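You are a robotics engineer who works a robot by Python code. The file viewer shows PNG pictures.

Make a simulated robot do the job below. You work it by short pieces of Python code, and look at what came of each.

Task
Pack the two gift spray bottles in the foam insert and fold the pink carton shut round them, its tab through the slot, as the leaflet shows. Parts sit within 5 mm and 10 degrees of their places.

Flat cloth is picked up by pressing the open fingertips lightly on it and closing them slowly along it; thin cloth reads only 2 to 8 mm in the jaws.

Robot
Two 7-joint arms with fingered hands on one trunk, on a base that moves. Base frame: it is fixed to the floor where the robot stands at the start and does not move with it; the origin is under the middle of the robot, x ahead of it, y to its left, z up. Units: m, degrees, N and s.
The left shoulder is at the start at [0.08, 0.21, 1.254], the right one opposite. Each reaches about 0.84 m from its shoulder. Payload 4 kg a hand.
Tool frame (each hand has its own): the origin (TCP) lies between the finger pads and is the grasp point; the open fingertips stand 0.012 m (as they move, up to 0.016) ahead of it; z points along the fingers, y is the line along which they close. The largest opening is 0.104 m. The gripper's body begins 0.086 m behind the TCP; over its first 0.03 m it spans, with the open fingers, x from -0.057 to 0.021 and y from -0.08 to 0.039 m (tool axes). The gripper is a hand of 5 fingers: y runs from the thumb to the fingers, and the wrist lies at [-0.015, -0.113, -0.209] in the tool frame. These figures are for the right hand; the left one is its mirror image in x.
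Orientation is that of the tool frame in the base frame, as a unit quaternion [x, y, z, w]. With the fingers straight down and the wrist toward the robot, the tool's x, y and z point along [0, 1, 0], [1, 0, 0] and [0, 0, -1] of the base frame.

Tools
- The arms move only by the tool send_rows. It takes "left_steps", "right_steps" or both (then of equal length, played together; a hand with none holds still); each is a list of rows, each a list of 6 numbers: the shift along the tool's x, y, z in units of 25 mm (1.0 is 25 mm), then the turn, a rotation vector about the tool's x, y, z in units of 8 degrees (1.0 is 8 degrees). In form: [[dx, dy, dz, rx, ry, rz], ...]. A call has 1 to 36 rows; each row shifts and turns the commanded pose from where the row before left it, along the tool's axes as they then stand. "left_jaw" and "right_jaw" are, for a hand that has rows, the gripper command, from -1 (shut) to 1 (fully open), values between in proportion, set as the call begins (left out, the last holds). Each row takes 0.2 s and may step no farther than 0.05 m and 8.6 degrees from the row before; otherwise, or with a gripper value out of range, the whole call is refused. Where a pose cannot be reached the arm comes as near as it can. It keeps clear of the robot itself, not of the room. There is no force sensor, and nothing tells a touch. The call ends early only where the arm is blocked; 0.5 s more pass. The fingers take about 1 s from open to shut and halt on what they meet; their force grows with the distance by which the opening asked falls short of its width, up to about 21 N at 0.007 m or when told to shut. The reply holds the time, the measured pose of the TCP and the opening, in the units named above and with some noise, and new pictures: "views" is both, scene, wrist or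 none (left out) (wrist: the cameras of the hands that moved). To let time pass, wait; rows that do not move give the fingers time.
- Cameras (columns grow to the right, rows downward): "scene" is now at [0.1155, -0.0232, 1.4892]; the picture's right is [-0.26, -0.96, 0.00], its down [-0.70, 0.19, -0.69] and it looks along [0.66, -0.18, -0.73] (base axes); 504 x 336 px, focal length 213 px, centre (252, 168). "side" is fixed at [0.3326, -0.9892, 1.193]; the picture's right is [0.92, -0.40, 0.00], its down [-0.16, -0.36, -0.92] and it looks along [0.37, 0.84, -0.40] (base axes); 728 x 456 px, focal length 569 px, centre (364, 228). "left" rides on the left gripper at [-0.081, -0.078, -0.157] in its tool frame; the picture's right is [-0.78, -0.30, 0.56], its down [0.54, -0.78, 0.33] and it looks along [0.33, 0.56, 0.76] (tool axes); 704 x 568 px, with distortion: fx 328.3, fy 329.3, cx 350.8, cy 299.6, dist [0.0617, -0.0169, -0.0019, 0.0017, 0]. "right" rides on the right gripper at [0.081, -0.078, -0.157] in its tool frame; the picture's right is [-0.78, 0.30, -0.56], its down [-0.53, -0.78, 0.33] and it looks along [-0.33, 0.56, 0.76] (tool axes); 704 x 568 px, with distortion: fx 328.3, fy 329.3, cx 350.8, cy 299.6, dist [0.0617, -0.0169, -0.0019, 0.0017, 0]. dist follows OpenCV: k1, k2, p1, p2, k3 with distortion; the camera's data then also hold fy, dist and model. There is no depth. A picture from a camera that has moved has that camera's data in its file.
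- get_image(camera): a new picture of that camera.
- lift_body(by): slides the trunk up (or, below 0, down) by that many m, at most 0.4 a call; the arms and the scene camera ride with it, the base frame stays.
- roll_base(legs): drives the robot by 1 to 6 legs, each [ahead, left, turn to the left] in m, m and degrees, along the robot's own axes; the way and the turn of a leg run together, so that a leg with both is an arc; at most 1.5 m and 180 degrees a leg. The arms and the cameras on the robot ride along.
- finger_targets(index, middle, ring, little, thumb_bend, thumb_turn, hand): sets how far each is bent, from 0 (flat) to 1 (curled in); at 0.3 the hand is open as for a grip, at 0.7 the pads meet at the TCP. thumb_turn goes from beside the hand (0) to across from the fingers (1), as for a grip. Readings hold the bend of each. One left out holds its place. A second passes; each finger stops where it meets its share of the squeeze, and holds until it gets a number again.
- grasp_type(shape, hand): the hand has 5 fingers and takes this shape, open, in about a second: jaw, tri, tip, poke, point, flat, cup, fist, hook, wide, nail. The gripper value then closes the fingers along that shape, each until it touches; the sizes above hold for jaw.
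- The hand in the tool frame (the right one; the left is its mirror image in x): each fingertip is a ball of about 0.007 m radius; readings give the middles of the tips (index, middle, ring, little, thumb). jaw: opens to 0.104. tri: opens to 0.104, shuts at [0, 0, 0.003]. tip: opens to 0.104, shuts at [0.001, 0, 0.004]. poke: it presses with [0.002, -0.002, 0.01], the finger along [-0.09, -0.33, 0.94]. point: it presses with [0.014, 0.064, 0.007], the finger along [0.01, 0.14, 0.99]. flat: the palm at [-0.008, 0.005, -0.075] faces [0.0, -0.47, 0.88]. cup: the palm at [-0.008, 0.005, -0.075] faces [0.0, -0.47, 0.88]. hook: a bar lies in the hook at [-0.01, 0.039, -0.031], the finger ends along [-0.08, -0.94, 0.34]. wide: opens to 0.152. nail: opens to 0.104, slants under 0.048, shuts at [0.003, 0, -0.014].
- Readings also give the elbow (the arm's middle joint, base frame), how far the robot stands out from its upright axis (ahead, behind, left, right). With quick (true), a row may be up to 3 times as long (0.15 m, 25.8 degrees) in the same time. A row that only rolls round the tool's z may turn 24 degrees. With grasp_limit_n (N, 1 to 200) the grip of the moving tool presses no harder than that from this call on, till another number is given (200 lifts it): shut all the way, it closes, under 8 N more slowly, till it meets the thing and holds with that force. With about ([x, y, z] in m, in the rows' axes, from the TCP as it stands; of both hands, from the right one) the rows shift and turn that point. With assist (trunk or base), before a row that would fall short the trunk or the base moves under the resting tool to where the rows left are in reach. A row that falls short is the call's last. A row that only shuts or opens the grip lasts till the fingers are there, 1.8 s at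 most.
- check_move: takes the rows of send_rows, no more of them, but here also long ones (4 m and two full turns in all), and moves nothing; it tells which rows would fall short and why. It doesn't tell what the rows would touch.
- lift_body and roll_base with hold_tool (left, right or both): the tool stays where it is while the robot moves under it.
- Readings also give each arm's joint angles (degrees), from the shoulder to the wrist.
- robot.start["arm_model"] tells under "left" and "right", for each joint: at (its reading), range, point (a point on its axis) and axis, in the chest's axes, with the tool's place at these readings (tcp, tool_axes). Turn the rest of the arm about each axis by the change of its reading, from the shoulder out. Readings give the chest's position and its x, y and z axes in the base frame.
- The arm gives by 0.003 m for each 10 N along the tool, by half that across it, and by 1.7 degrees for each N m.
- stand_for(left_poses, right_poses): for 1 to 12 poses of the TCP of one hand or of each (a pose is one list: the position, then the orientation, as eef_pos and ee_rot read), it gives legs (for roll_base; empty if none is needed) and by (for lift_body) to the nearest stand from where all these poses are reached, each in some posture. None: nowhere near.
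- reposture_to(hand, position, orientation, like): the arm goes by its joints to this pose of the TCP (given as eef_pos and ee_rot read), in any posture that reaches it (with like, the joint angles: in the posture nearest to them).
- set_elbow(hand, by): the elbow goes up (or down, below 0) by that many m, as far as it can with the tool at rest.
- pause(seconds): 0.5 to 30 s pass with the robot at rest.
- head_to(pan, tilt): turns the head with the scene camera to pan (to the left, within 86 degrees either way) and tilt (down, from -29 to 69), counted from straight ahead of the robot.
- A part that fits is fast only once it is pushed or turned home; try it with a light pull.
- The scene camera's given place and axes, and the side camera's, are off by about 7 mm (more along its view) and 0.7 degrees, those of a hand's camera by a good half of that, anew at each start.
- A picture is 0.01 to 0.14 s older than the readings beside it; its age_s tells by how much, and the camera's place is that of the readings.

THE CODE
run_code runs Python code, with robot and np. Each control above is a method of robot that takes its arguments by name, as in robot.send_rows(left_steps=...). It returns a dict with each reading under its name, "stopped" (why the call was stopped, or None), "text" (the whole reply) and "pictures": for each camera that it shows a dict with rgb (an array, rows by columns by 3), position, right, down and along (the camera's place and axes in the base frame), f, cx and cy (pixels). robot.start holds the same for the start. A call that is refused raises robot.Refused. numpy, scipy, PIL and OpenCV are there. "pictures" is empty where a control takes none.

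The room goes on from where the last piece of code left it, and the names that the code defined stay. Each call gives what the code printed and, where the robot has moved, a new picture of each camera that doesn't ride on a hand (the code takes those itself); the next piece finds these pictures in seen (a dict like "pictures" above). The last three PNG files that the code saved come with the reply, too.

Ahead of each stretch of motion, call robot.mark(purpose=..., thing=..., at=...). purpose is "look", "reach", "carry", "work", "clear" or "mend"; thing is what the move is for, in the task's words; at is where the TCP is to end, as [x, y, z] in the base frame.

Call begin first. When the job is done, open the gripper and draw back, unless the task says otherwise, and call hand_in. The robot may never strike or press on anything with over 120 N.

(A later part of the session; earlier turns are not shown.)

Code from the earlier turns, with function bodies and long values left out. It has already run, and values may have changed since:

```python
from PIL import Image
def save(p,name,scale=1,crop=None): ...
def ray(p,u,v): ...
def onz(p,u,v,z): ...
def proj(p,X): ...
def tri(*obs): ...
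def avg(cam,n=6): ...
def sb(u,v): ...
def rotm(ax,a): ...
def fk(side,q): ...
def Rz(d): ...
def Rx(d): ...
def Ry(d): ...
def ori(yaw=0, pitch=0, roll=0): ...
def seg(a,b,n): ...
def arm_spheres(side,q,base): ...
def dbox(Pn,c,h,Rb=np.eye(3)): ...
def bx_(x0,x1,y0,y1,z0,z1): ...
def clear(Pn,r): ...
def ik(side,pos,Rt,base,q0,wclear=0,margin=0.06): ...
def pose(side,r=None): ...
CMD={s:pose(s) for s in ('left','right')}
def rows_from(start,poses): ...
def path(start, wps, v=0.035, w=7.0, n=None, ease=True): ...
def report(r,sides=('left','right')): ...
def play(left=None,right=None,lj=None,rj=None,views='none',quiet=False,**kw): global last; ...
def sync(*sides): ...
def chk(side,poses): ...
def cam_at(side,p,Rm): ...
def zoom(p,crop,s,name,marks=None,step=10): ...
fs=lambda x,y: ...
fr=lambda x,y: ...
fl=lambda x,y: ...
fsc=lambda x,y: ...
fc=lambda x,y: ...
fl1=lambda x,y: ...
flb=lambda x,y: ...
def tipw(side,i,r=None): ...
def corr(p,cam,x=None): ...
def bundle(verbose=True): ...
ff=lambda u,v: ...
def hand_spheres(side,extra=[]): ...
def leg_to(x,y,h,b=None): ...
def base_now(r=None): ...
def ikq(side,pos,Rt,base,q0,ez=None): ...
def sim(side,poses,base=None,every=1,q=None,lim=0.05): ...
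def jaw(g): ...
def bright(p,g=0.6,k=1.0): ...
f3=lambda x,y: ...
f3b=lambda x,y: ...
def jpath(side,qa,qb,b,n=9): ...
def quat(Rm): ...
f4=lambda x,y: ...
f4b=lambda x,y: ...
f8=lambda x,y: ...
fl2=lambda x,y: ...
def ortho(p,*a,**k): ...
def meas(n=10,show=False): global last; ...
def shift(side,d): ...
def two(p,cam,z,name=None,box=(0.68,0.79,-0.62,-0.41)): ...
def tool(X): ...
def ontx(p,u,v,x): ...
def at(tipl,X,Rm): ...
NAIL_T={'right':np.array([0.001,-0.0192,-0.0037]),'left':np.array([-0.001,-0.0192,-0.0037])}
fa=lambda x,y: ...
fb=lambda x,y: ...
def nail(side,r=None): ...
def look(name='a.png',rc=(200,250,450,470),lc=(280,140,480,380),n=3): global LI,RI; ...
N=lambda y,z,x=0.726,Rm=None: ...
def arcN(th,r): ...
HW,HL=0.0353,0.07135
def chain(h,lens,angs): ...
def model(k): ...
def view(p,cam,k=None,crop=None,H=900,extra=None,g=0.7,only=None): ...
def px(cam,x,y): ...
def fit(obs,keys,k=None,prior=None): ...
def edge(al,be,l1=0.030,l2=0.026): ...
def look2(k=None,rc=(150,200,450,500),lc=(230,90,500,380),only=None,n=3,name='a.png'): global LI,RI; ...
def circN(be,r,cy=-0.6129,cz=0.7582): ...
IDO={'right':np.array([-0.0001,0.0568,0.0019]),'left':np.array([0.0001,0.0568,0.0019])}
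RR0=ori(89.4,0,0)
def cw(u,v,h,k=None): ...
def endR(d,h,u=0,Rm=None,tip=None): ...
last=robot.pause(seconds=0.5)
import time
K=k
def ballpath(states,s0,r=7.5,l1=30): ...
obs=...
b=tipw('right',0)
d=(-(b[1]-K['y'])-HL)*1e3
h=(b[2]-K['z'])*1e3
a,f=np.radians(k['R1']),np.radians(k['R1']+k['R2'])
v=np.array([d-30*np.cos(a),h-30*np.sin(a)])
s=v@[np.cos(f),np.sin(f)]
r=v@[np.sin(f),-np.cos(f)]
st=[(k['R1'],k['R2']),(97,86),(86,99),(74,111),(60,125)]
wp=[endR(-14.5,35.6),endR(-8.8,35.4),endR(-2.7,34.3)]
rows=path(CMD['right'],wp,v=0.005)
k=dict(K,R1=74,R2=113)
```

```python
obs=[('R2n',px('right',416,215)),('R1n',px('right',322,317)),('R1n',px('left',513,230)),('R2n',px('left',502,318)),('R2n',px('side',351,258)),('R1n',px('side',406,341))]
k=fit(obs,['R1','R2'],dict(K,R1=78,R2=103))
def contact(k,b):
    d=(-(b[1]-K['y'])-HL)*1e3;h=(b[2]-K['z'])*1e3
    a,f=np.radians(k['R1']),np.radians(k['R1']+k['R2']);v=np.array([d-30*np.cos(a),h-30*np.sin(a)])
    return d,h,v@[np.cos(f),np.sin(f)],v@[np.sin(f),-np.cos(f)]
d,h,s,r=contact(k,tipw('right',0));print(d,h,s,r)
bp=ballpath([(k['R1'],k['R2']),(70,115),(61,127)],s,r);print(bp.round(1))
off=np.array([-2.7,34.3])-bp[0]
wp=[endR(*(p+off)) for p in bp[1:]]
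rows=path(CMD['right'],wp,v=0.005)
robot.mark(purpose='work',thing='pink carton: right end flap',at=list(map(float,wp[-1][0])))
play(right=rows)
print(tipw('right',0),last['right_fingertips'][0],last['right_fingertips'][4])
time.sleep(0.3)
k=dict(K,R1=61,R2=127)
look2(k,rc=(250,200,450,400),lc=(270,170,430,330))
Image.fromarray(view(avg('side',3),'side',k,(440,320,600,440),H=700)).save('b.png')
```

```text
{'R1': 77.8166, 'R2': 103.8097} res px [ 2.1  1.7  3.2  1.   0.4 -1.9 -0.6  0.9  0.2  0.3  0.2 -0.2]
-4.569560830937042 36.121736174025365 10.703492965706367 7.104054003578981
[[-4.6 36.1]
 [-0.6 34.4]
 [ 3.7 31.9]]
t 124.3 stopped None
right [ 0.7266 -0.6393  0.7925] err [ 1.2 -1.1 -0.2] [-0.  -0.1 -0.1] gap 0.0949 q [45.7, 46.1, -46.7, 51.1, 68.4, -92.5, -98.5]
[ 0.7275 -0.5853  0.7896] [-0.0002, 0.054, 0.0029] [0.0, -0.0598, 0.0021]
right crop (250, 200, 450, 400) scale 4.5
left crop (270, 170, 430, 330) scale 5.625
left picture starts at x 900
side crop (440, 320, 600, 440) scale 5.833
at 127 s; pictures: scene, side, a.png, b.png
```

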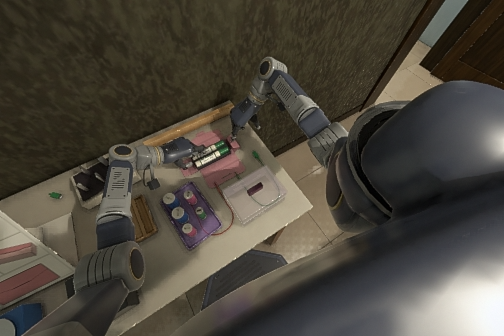

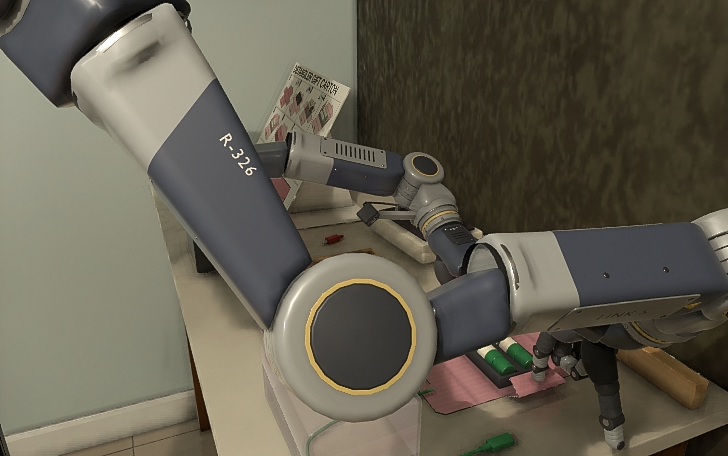

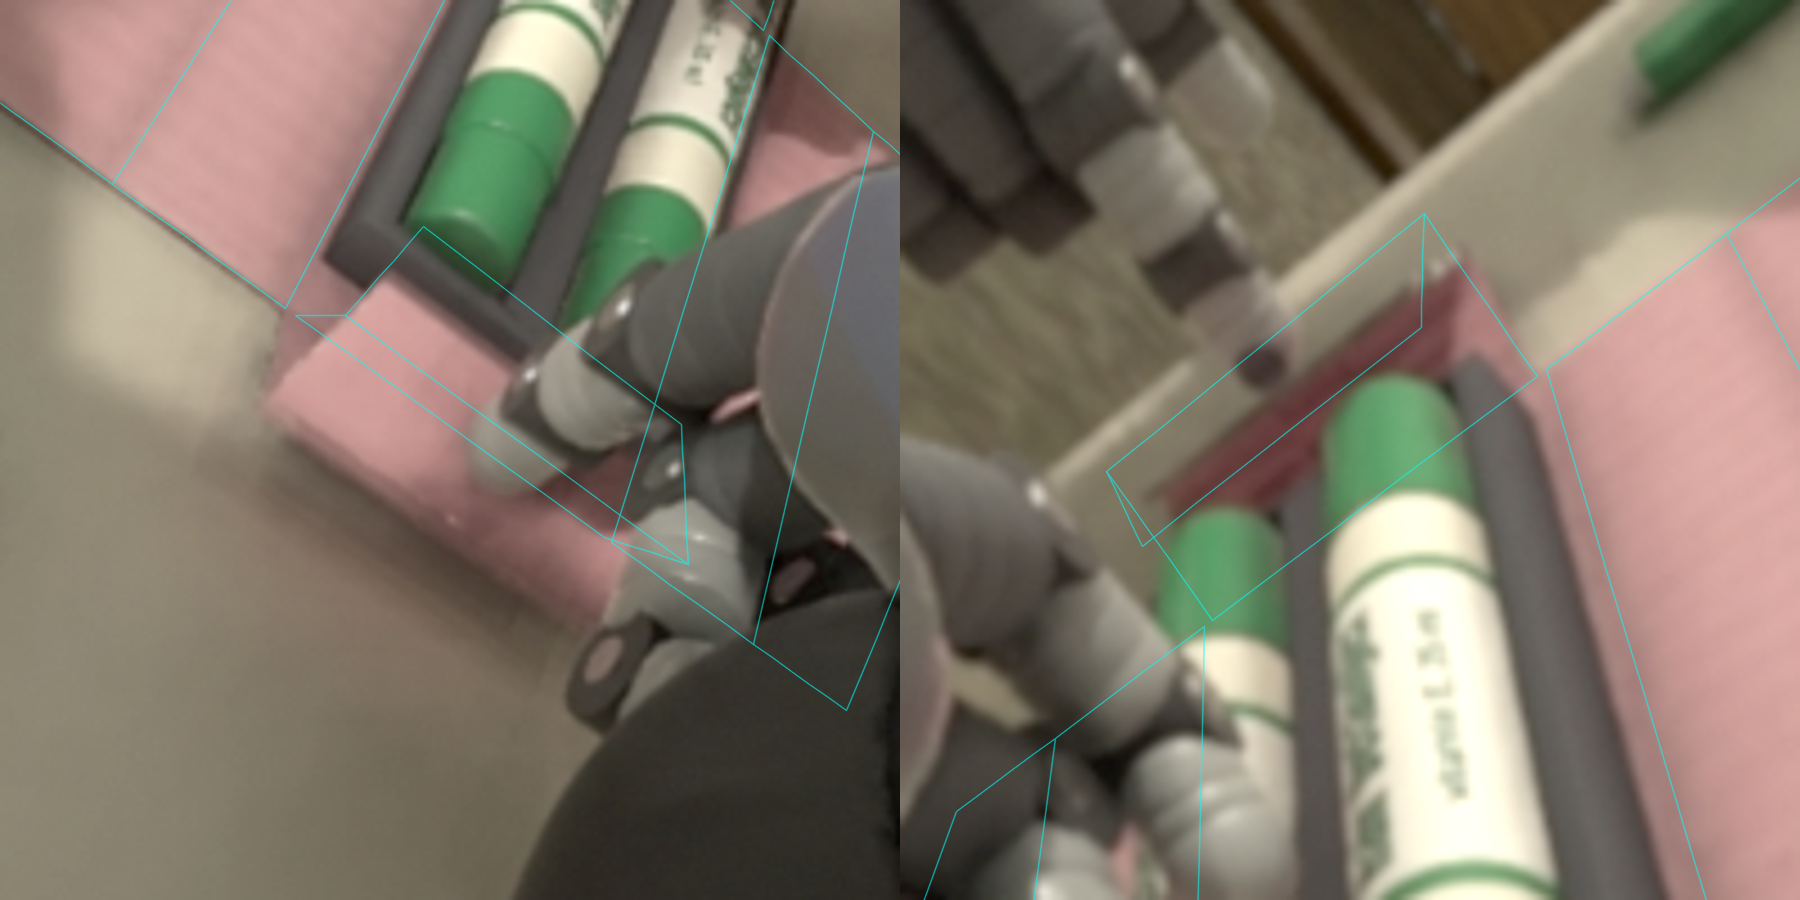

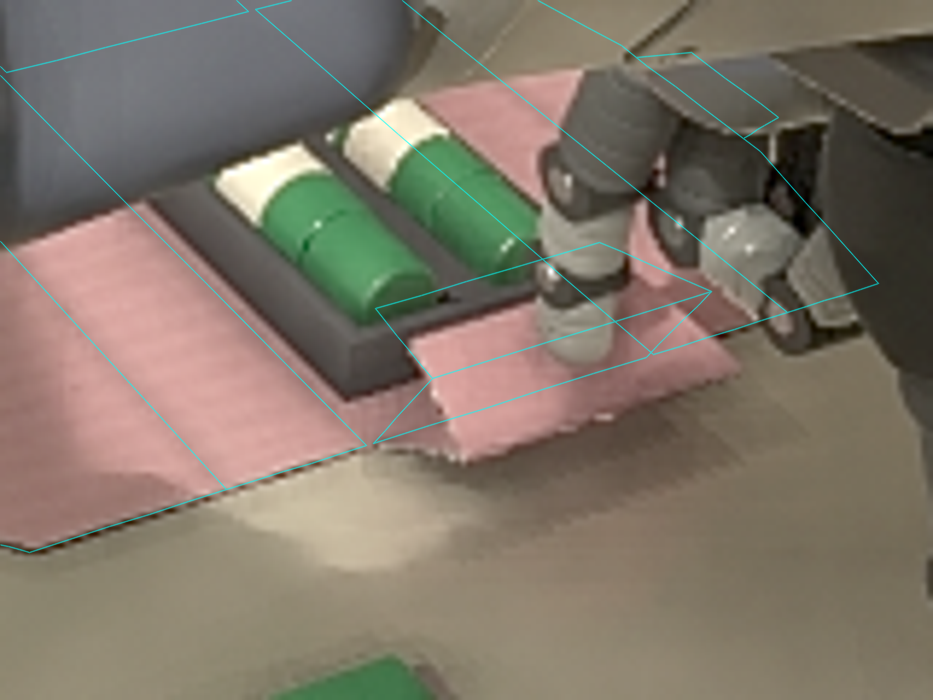

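```python
k=dict(K,R1=25,R2=135)
look2(k,rc=(250,200,450,400),lc=(270,170,430,330),n=2)
Image.fromarray(view(avg('side',2),'side',k,(440,320,600,440),H=700)).save('b.png')
```

```text
right crop (250, 200, 450, 400) scale 4.5
left crop (270, 170, 430, 330) scale 5.625
left picture starts at x 900
side crop (440, 320, 600, 440) scale 5.833
at 131 s; pictures: a.png, b.png
```

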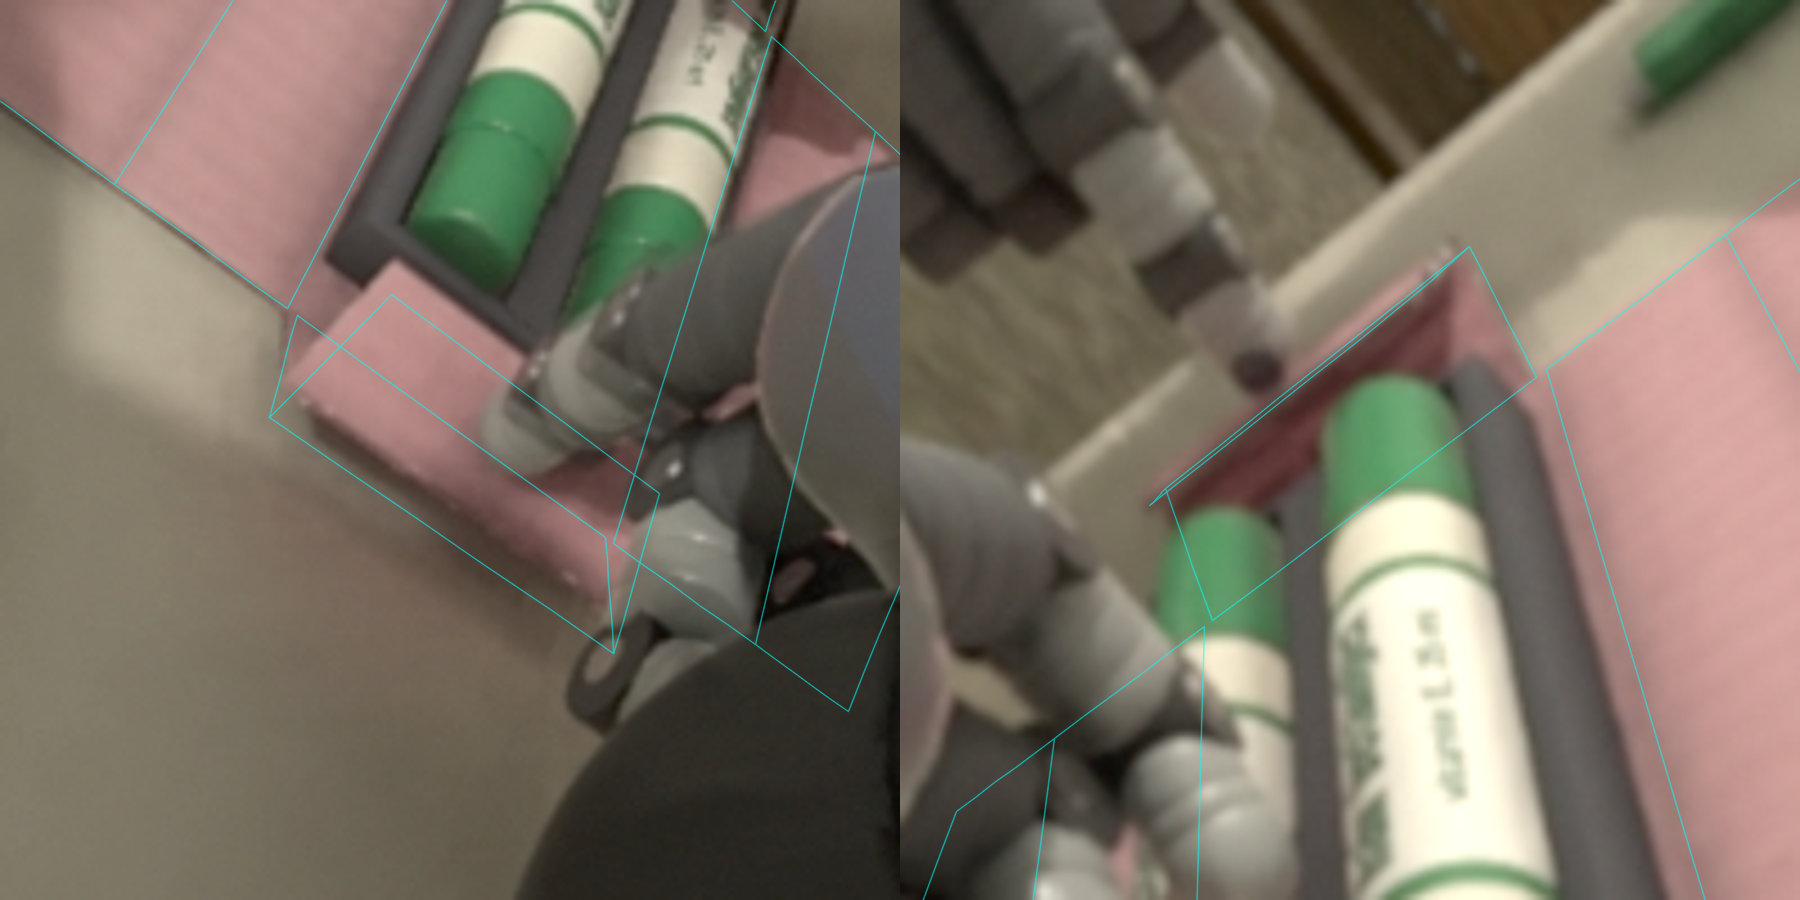

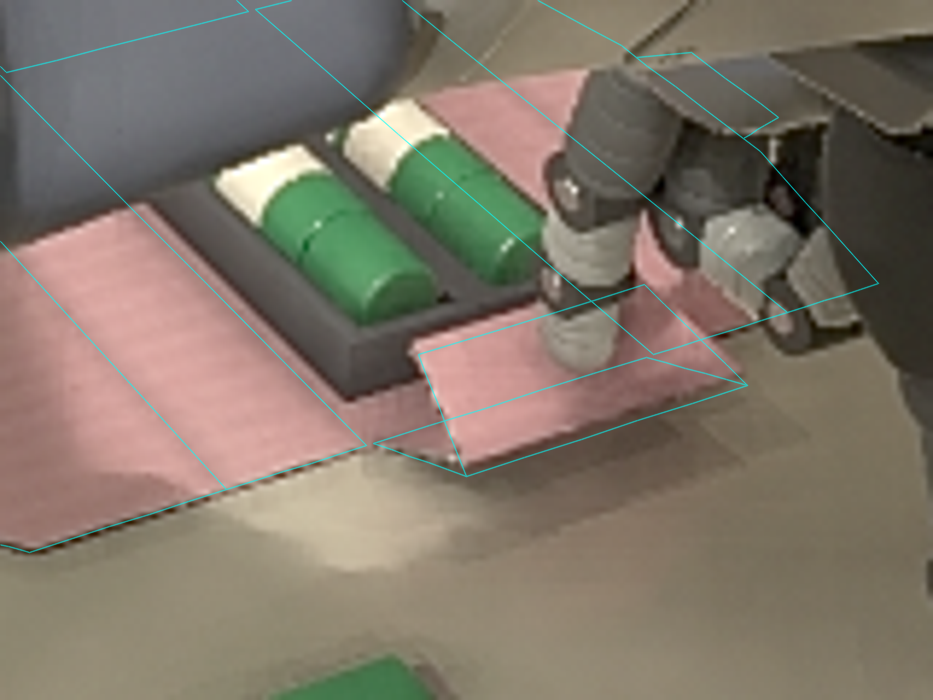

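```python
wp=[endR(5,42),endR(17,43),endR(24,33),endR(23,22)]
rows=path(CMD['right'],wp,v=0.012)
robot.mark(purpose='mend',thing='pink carton: right end wall',at=list(map(float,wp[-1][0])))
play(right=rows)
last=robot.finger_targets(index=0.3,thumb_bend=0.3,hand='right')
print(last['right_fingertips'],last['right_bend'],last['right_finger_gap'],last['right_shape'],tipw('right',0))
k=dict(K,R1=70,R2=92)
look2(k,rc=(250,200,450,400),lc=(270,170,430,330))
Image.fromarray(view(avg('side',3),'side',k,(440,320,600,440),H=700)).save('b.png')
```

```text
t 132.3 stopped None
right [ 0.7253 -0.6571  0.7853] err [ 0.2 -1.6  0.7] [ 0.2 -0.2 -0.1] gap 0.0969 q [46.1, 47.0, -45.8, 47.6, 68.2, -92.6, -102.0]
[[0.0006, 0.0548, 0.003], [-0.0093, -0.0043, -0.0469], [-0.0249, -0.0065, -0.0555], [-0.0361, -0.0081, -0.0624], [0.0002, -0.0598, 0.0022]] [0.32, 0.93, 0.95, 0.96, 0.33, 0.97] 0.1 fingers [ 0.7251 -0.601   0.7828]
right crop (250, 200, 450, 400) scale 4.5
left crop (270, 170, 430, 330) scale 5.625
left picture starts at x 900
side crop (440, 320, 600, 440) scale 5.833
at 134 s; pictures: scene, side, a.png, b.png
```

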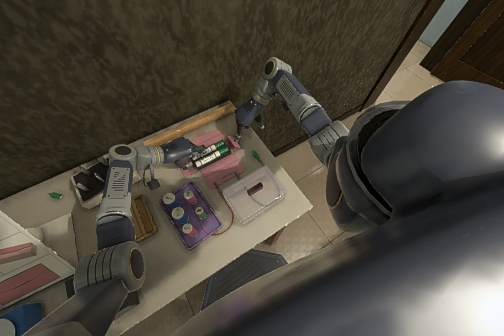

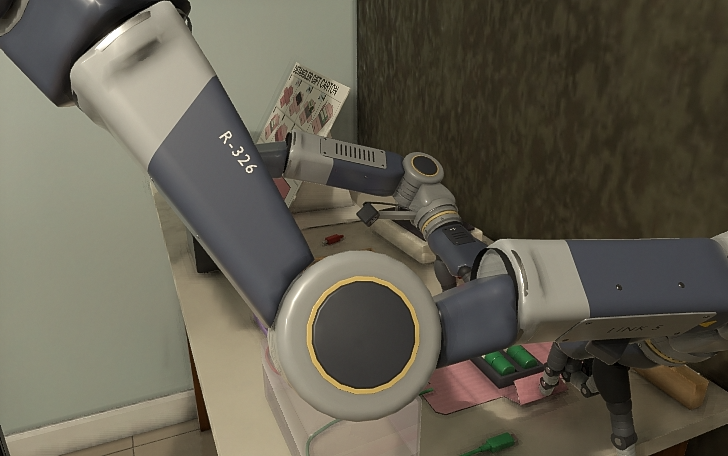

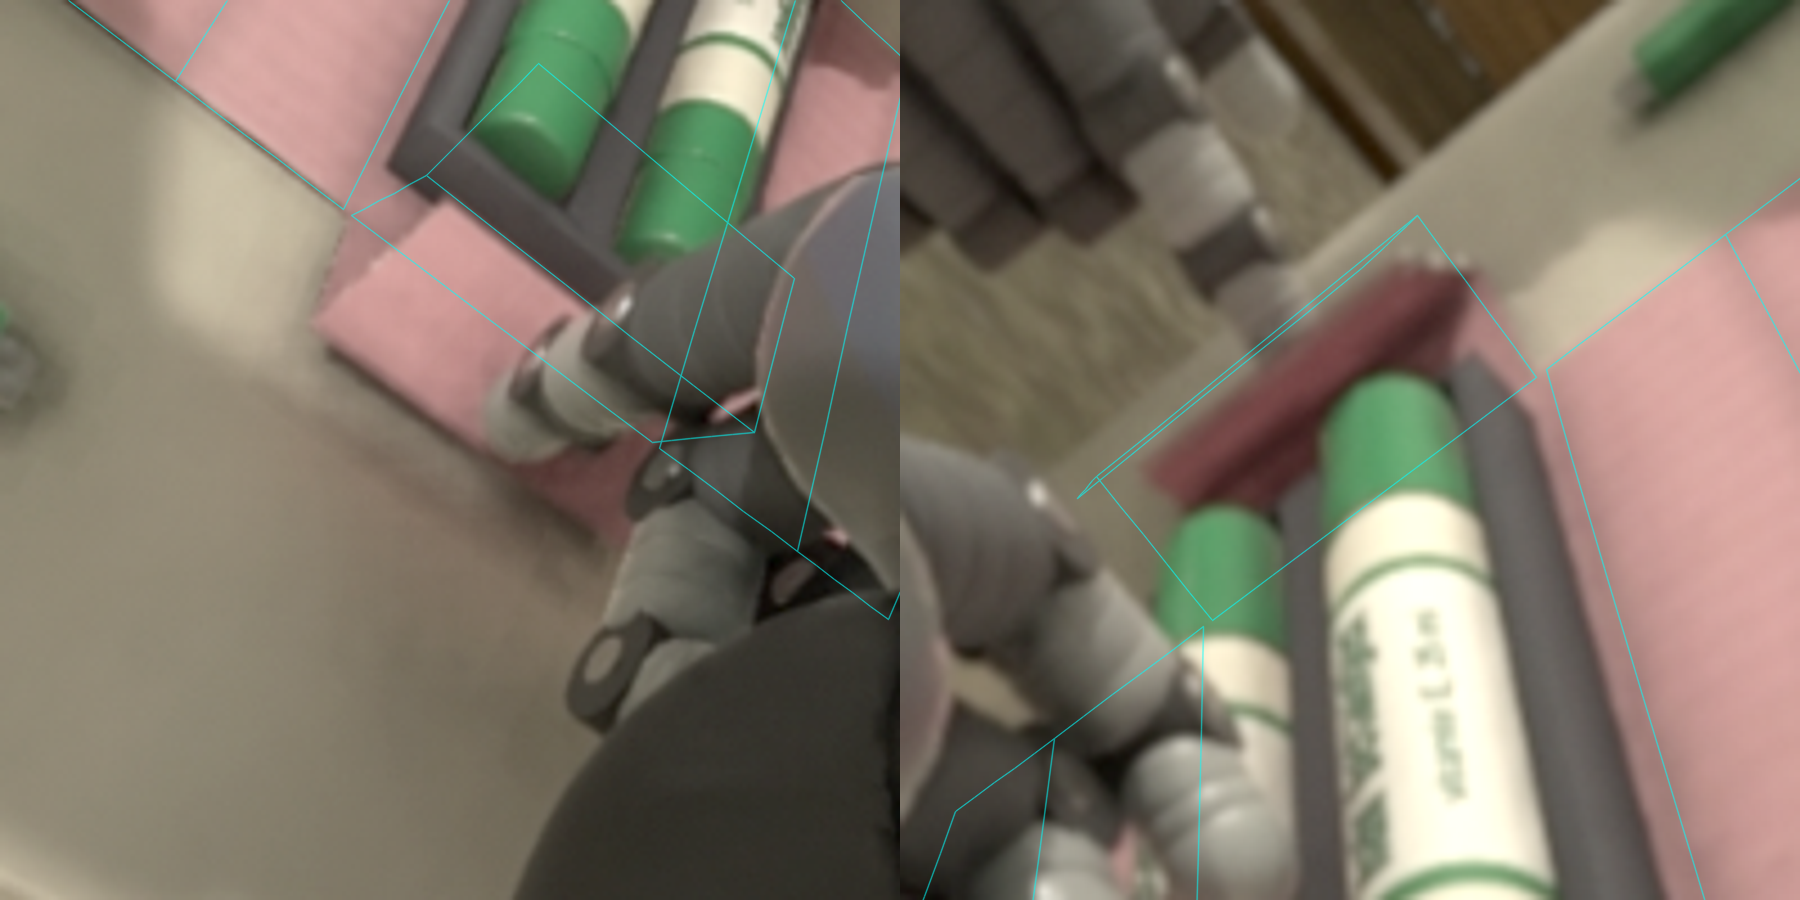

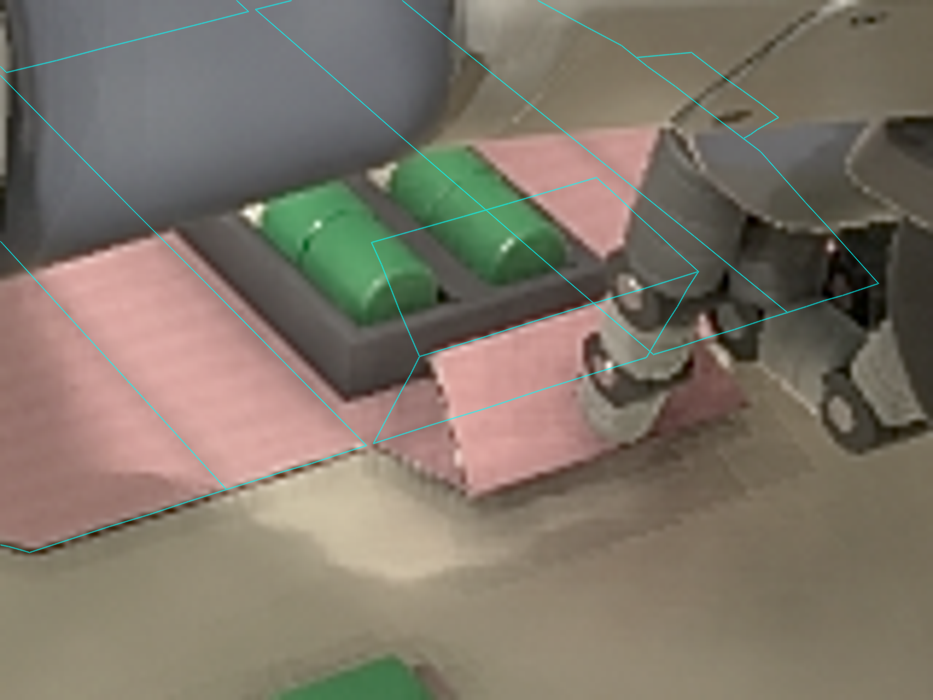

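```python
IDO['right']=np.array([0.0006,0.0555,0.003])
wp=[endR(27,33),endR(36,36),endR(43,30)]
rows=path(CMD['right'],wp,v=0.01)
robot.mark(purpose='mend',thing='pink carton: right end wall',at=list(map(float,wp[-1][0])))
play(right=rows)
print(last['right_fingertips'],last['right_bend'],last['right_finger_gap'],last['right_shape'],tipw('right',0))
time.sleep(0.5)
k=dict(K,R1=50,R2=92)
look2(k,rc=(250,170,450,370),lc=(270,170,430,330))
Image.fromarray(view(avg('side',3),'side',k,(440,320,600,440),H=700)).save('b.png')
```

```text
t 136.4 stopped None
right [ 0.7262 -0.6728  0.7941] err [0.9 0.  0.5] [-0.  -0.1  0. ] gap 0.1029 q [46.7, 48.7, -45.1, 46.1, 68.2, -94.0, -103.3]
[[0.006, 0.0577, 0.0027], [-0.0093, -0.0043, -0.0469], [-0.0249, -0.0065, -0.0555], [-0.0361, -0.0081, -0.0624], [0.0002, -0.0598, 0.0022]] [0.3, 0.93, 0.95, 0.96, 0.3, 0.97] 0.1029 fingers [ 0.7208 -0.615   0.7914]
right crop (250, 170, 450, 370) scale 4.5
left crop (270, 170, 430, 330) scale 5.625
left picture starts at x 900
side crop (440, 320, 600, 440) scale 5.833
at 136 s; pictures: scene, side, a.png, b.png
```

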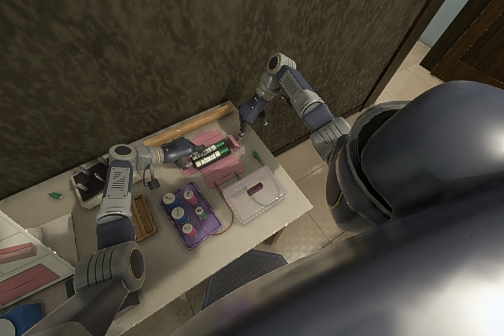

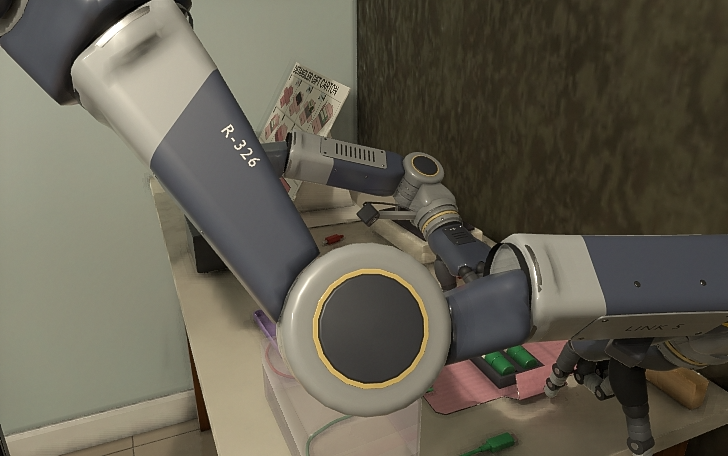

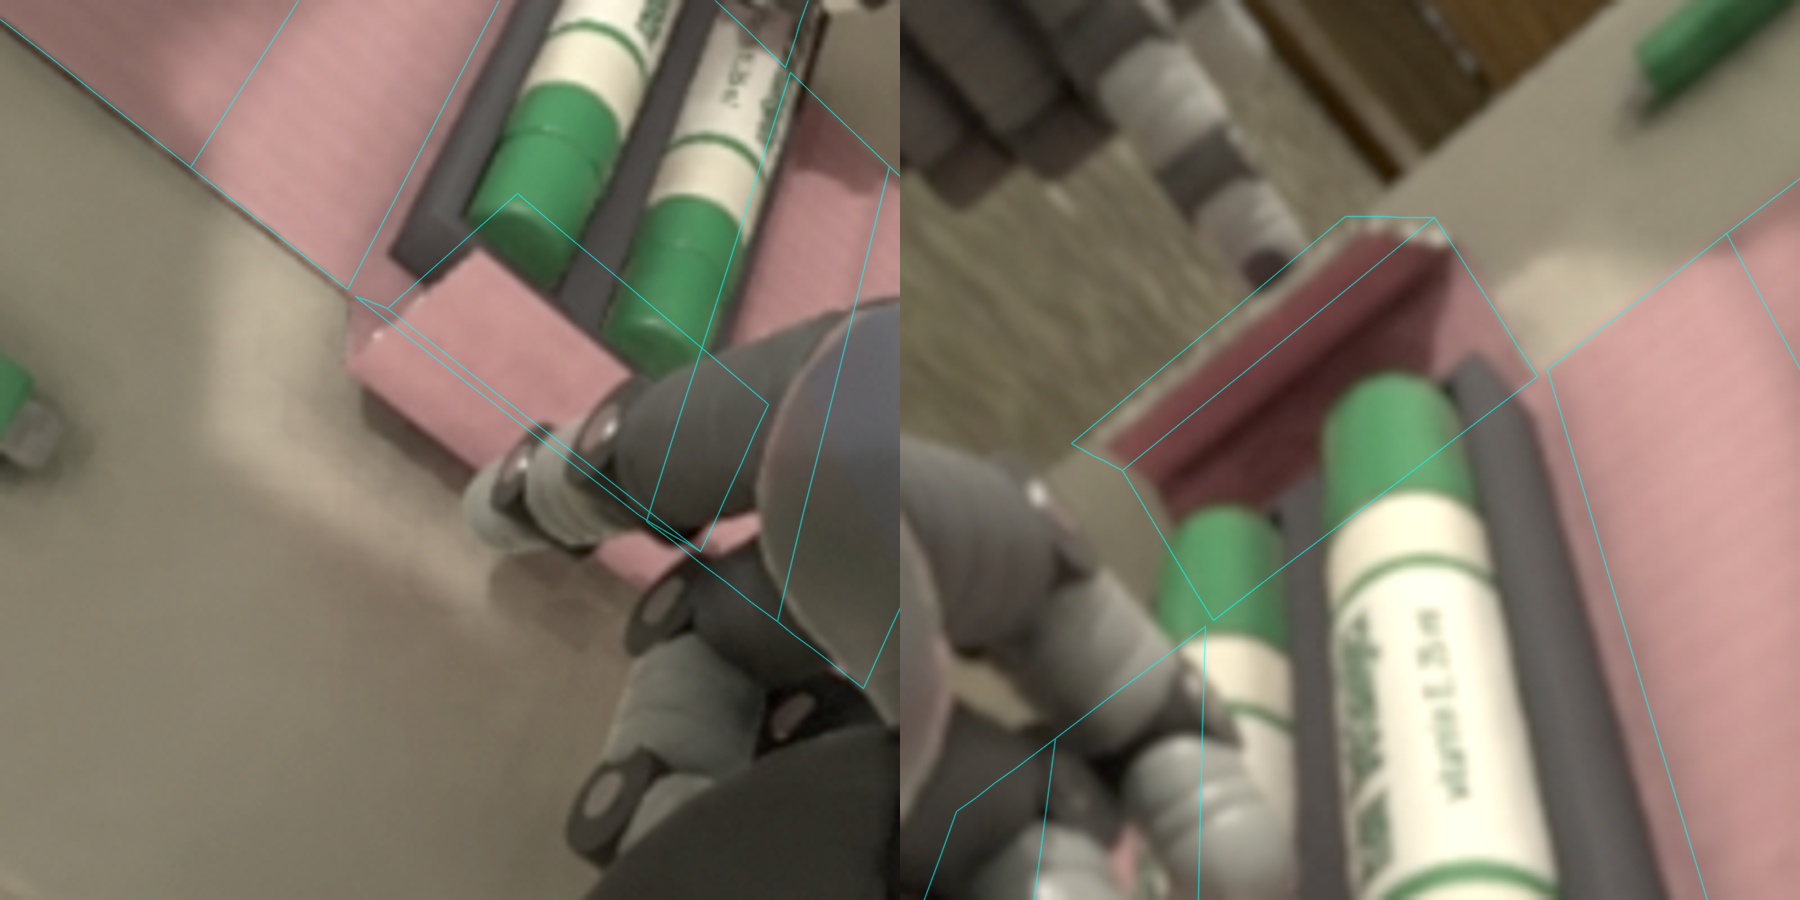

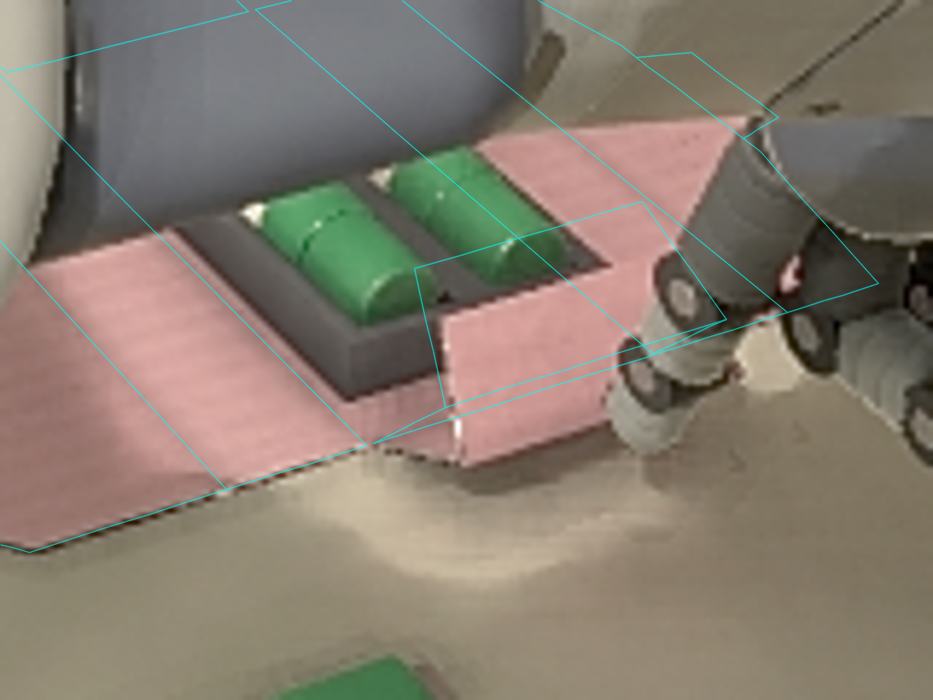

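```python
obs=[('R2n',px('right',478,252)),('R1n',px('right',348,364)),('R1n',px('left',553,238)),('R2n',px('left',462,226)),('R2f',px('left',206,448)),('R2n',px('side',442,316)),('R1n',px('side',461,464))]
k=fit(obs,['R1','R2'],dict(K,R1=30,R2=100))
K=k
```

```text
{'R1': 29.8608, 'R2': 106.5053} res px [-0.  -0.8 -0.5 -0.5  1.5  0.1  1.2 -0.2 -0.7 -0.7 -0.8  0.6  0.4 -0.3]
at 136 s; pictures: none, as the robot has not moved
```

```python
IDO['right']=np.array([0.006,0.0577,0.0027])
wp0=[endR(41,14),endR(35,8.3)]
wp=[endR(32,8.5),endR(27.3,14.5),endR(21,19.3),endR(14,22.3),endR(7,23.5),endR(-2.5,24)]
rows=path(CMD['right'],wp0,v=0.01)+path(wp0[-1],wp,v=0.006)
print(len(rows));sim('right',[wp0[-1]],None,1,lim=0.03)
robot.mark(purpose='mend',thing='pink carton: right end wall',at=list(map(float,wp[-1][0])))
play(right=rows)
print(last['right_fingertips'][0],tipw('right',0))
time.sleep(0.3)
k=dict(K,R1=112,R2=74)
look2(k,rc=(250,200,450,400),lc=(270,170,430,330))
Image.fromarray(view(avg('side',3),'side',k,(440,320,600,440),H=700)).save('b.png')
```

```text
14
0 [ 0.7308 -0.6671  0.7716] [  44.   49.  -45.   40.   69.  -91. -106.] elb [ 0.45 -0.72  1.01] 0.0 0.0 {'table': 0.028}
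t 139.7 stopped None
right [ 0.7312 -0.6312  0.7882] err [-0.4 -1.6  0.9] [-0.  -0.1  0. ] gap 0.1028 q [43.3, 45.8, -44.8, 50.0, 67.0, -91.6, -98.5]
[0.0051, 0.0583, 0.0034] [ 0.7267 -0.5729  0.7848]
right crop (250, 200, 450, 400) scale 4.5
left crop (270, 170, 430, 330) scale 5.625
left picture starts at x 900
side crop (440, 320, 600, 440) scale 5.833
at 140 s; pictures: scene, side, a.png, b.png
```

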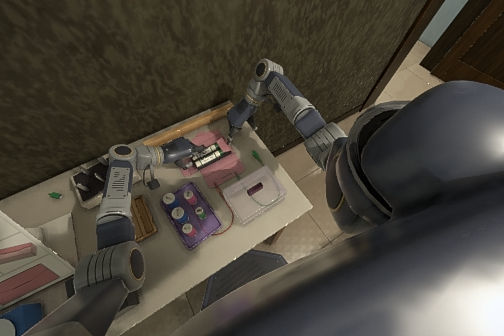

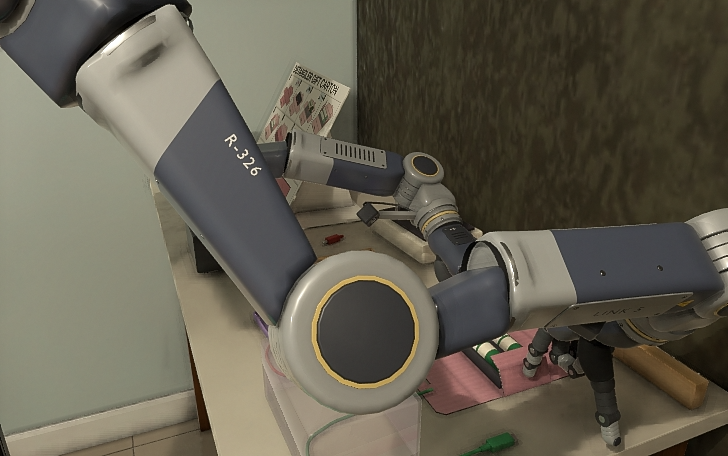

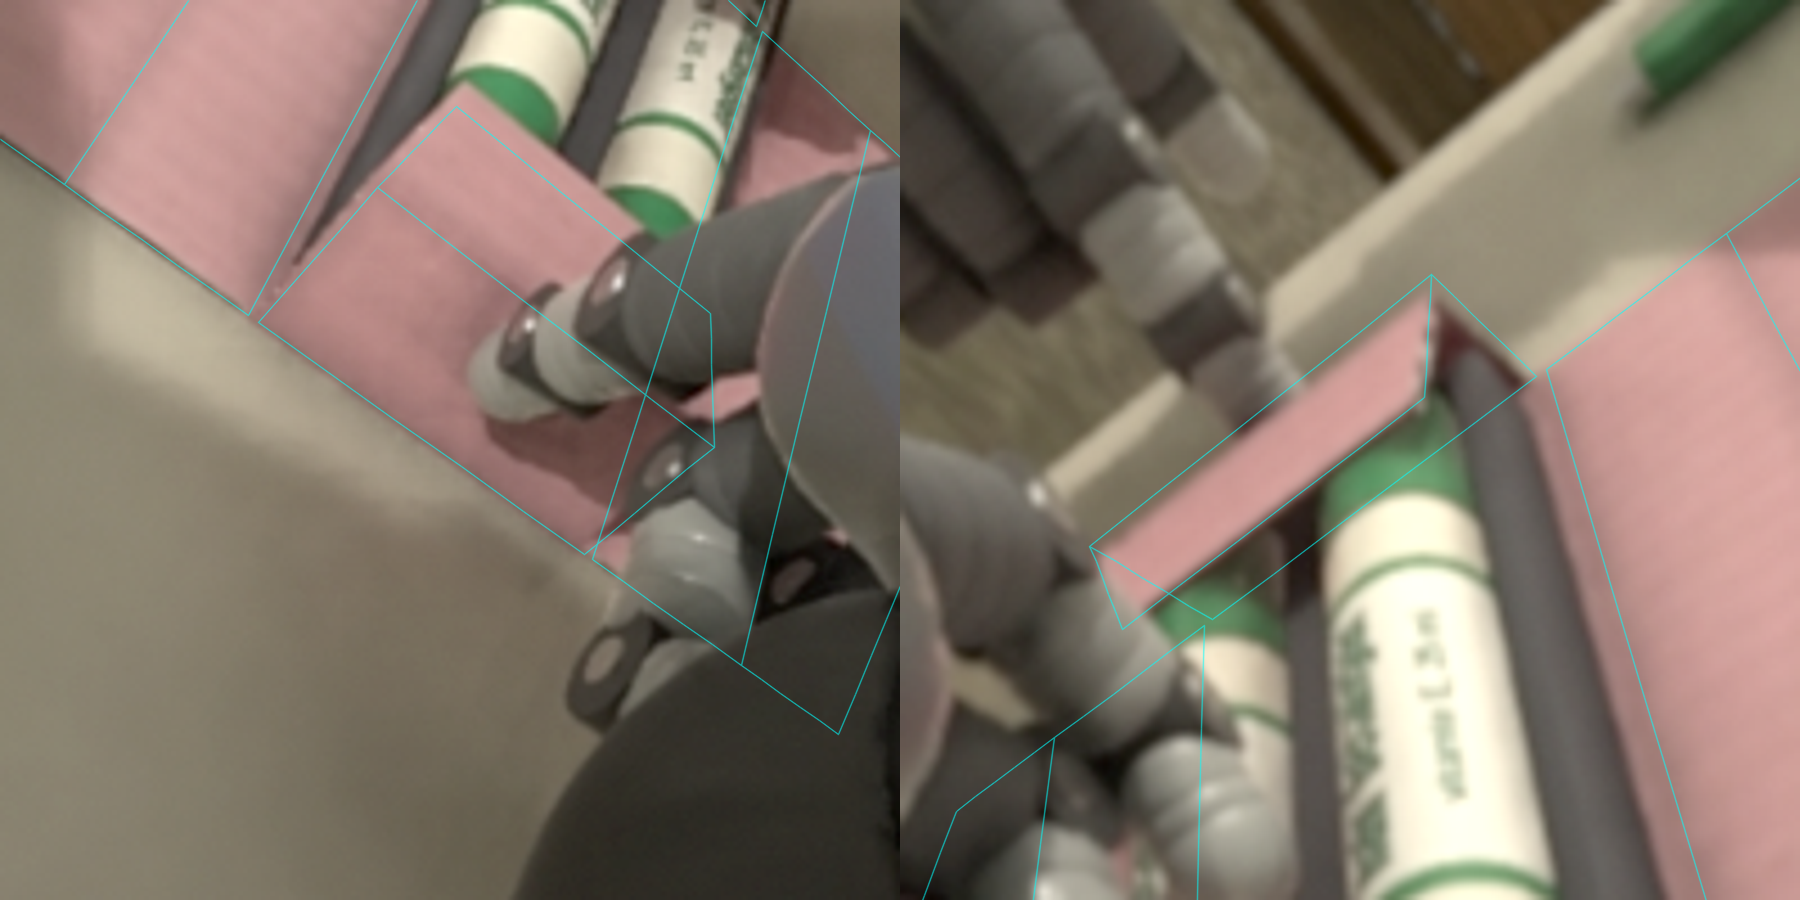

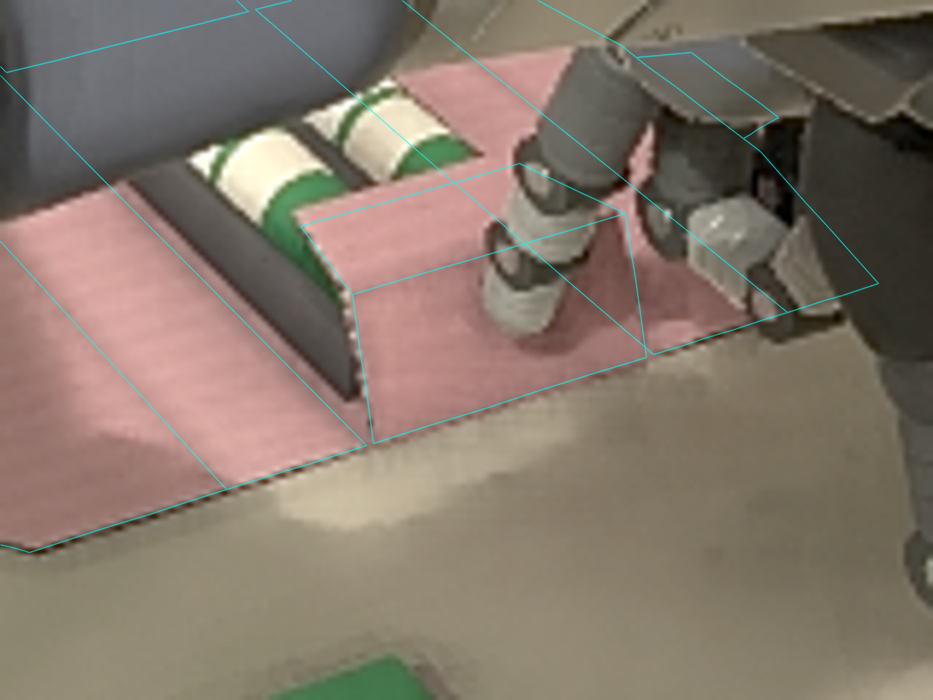

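```python
RH=ori(K['yaw'],0,0)
hold=cw(0.001,-0.022,0)*[1,1,0]+[0,0,0.768]
p0=CMD['right'][0]
wpR=[(p0+[0,-0.014,0.004],RR0),(p0+[0,-0.012,0.035],ori(80,0,0)),(np.array([0.73,-0.59,0.835]),ori(35,0,0)),(hold+[0,-0.008,0.05],ori(2,0,0)),(hold+[0,0,0.02],RH),(hold,RH)]
rowsR=path(CMD['right'],wpR,v=0.02,w=8);print(len(rowsR))
sim('right',rowsR,None,3,lim=0.04)
RL=ori(-90+K['yaw'],10,0)
def NL(d,z,u=0.001,Rm=None):
    X=cw(u,HL+d*1e-3,0);X[2]=z
    return at(NAIL_T['left'],X,RL if Rm is None else Rm)
for d,z in ((64,0.765),(52,0.757),(30,0.783),(0,0.775)):
    sim('left',[NL(d,z)],None,1,lim=0.05)
chk('right',rowsR)
print(nail('left'))
```

```text
17
0 [ 0.7316 -0.6411  0.7893] [  43.   47.  -45.   48.   67.  -92. -100.] elb [ 0.45 -0.71  1.  ] 0.0 0.0 {}
3 [ 0.7315 -0.6376  0.8266] [ 49.  41. -42.  64.  63. -90. -79.] elb [ 0.42 -0.71  0.98] 0.0 0.0 {}
6 [ 0.7307 -0.6113  0.8338] [ 51.  31. -42.  80.  51. -82. -55.] elb [ 0.38 -0.68  0.95] 0.0 0.0 {}
9 [ 0.7295 -0.5769  0.8339] [ 48.  21. -43.  92.  32. -75. -28.] elb [ 0.36 -0.64  0.93] 0.0 0.0 {}
12 [ 0.7282 -0.5359  0.8205] [ 39.  14. -45.  97.   7. -70.   5.] elb [ 0.34 -0.61  0.92] 0.0 0.0 {}
15 [ 0.7282 -0.525   0.7746] [ 37.  11. -46.  90.  -1. -62.  15.] elb [ 0.33 -0.6   0.92] 0.0 0.0 {'table': 0.031}
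16 [ 0.7282 -0.525   0.768 ] [ 37.  11. -46.  89.  -1. -61.  15.] elb [ 0.33 -0.6   0.92] 0.0 0.0 {'table': 0.024}
0 [ 0.7321 -0.3873  0.7647] [-11.  40.  -7.  42.  52. -75. -88.] elb [ 0.46 -0.17  0.97] 0.0 0.0 {'table': 0.023, 'pins': 0.037}
0 [ 0.7318 -0.3993  0.7567] [-12.  40.  -7.  39.  53. -73. -88.] elb [ 0.46 -0.17  0.98] 0.0 0.0 {'table': 0.015, 'pins': 0.032, 'spools': 0.043}
0 [ 0.7314 -0.4213  0.7827] [-14.  41.  -8.  43.  52. -74. -83.] elb [ 0.46 -0.18  0.98] 0.0 0.0 {'table': 0.041}
0 [ 0.7307 -0.4513  0.7747] [-18.  43.  -8.  38.  53. -70. -83.] elb [ 0.47 -0.19  0.99] 0.0 0.0 {'table': 0.033}
every row is in reach
right fingertips at the last pose, as now bent (base frame): [[0.786, -0.521, 0.765], [0.724, -0.534, 0.815], [0.721, -0.55, 0.823], [0.719, -0.561, 0.83], [0.668, -0.524, 0.766]]
[ 0.7309 -0.4223  0.7648]
at 140 s; pictures: scene, side
```

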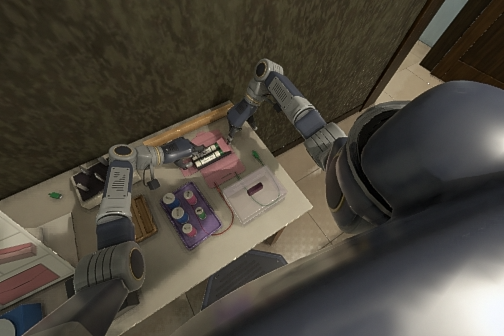

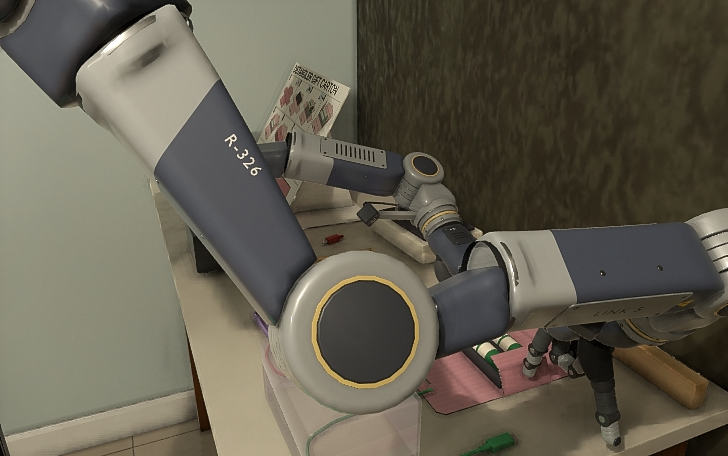

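```python
rowsR=path(CMD['right'],wpR[:-1],v=0.02,w=8)
pl=CMD['left']
wpL=[(pl[0]+[0,0.004,0.014],pl[1]),NL(48,0.778,Rm=ori(-91.2,13,0)),NL(63,0.765)]
rowsL=[pl]*4+path(pl,wpL,v=0.012,w=4)
print(len(rowsR),len(rowsL))
robot.mark(purpose='reach',thing='pink carton: left end flap',at=list(map(float,wpL[-1][0])))
play(right=rowsR,left=rowsL,lj=jaw(0.03))
print(last['right_fingertips'][0],tipw('right',0),tipw('right',4),nail('left'),last['left_fingertips'][4])
time.sleep(0.3)
k=dict(K,R1=82,R2=75)
RI=avg('right',3);LI=avg('left',3)
Image.fromarray(np.hstack([view(RI,'right',k),view(LI,'left',k)])).save('a.png')
Image.fromarray(view(avg('side',3),'side',k,(400,280,620,440),H=800)).save('b.png')
```

```text
16 12
t 144.1 stopped None
left [ 0.7336 -0.3868  0.7659] err [1.5 1.5 1.2] [ 0.1 -0.3  0.2] gap 0.032 q [-10.8, 39.5, -7.4, 42.9, 52.2, -75.2, -87.5]
right [ 0.7277 -0.5242  0.789 ] err [-0.5  0.8  1. ] [ 0.1 -0.1 -0.1] gap 0.1018 q [38.1, 11.7, -47.2, 93.1, -0.3, -64.8, 14.8]
[0.006, 0.0571, 0.0026] [ 0.7849 -0.5195  0.7865] [ 0.6683 -0.5233  0.7864] [ 0.7317 -0.3666  0.7663] [-0.0024, -0.0228, -0.0144]
right crop (0, 169, 439, 568) scale 2.256
left crop (218, 94, 524, 422) scale 2.744
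side crop (400, 280, 620, 440) scale 5.0
at 144 s; pictures: scene, side, a.png, b.png
```

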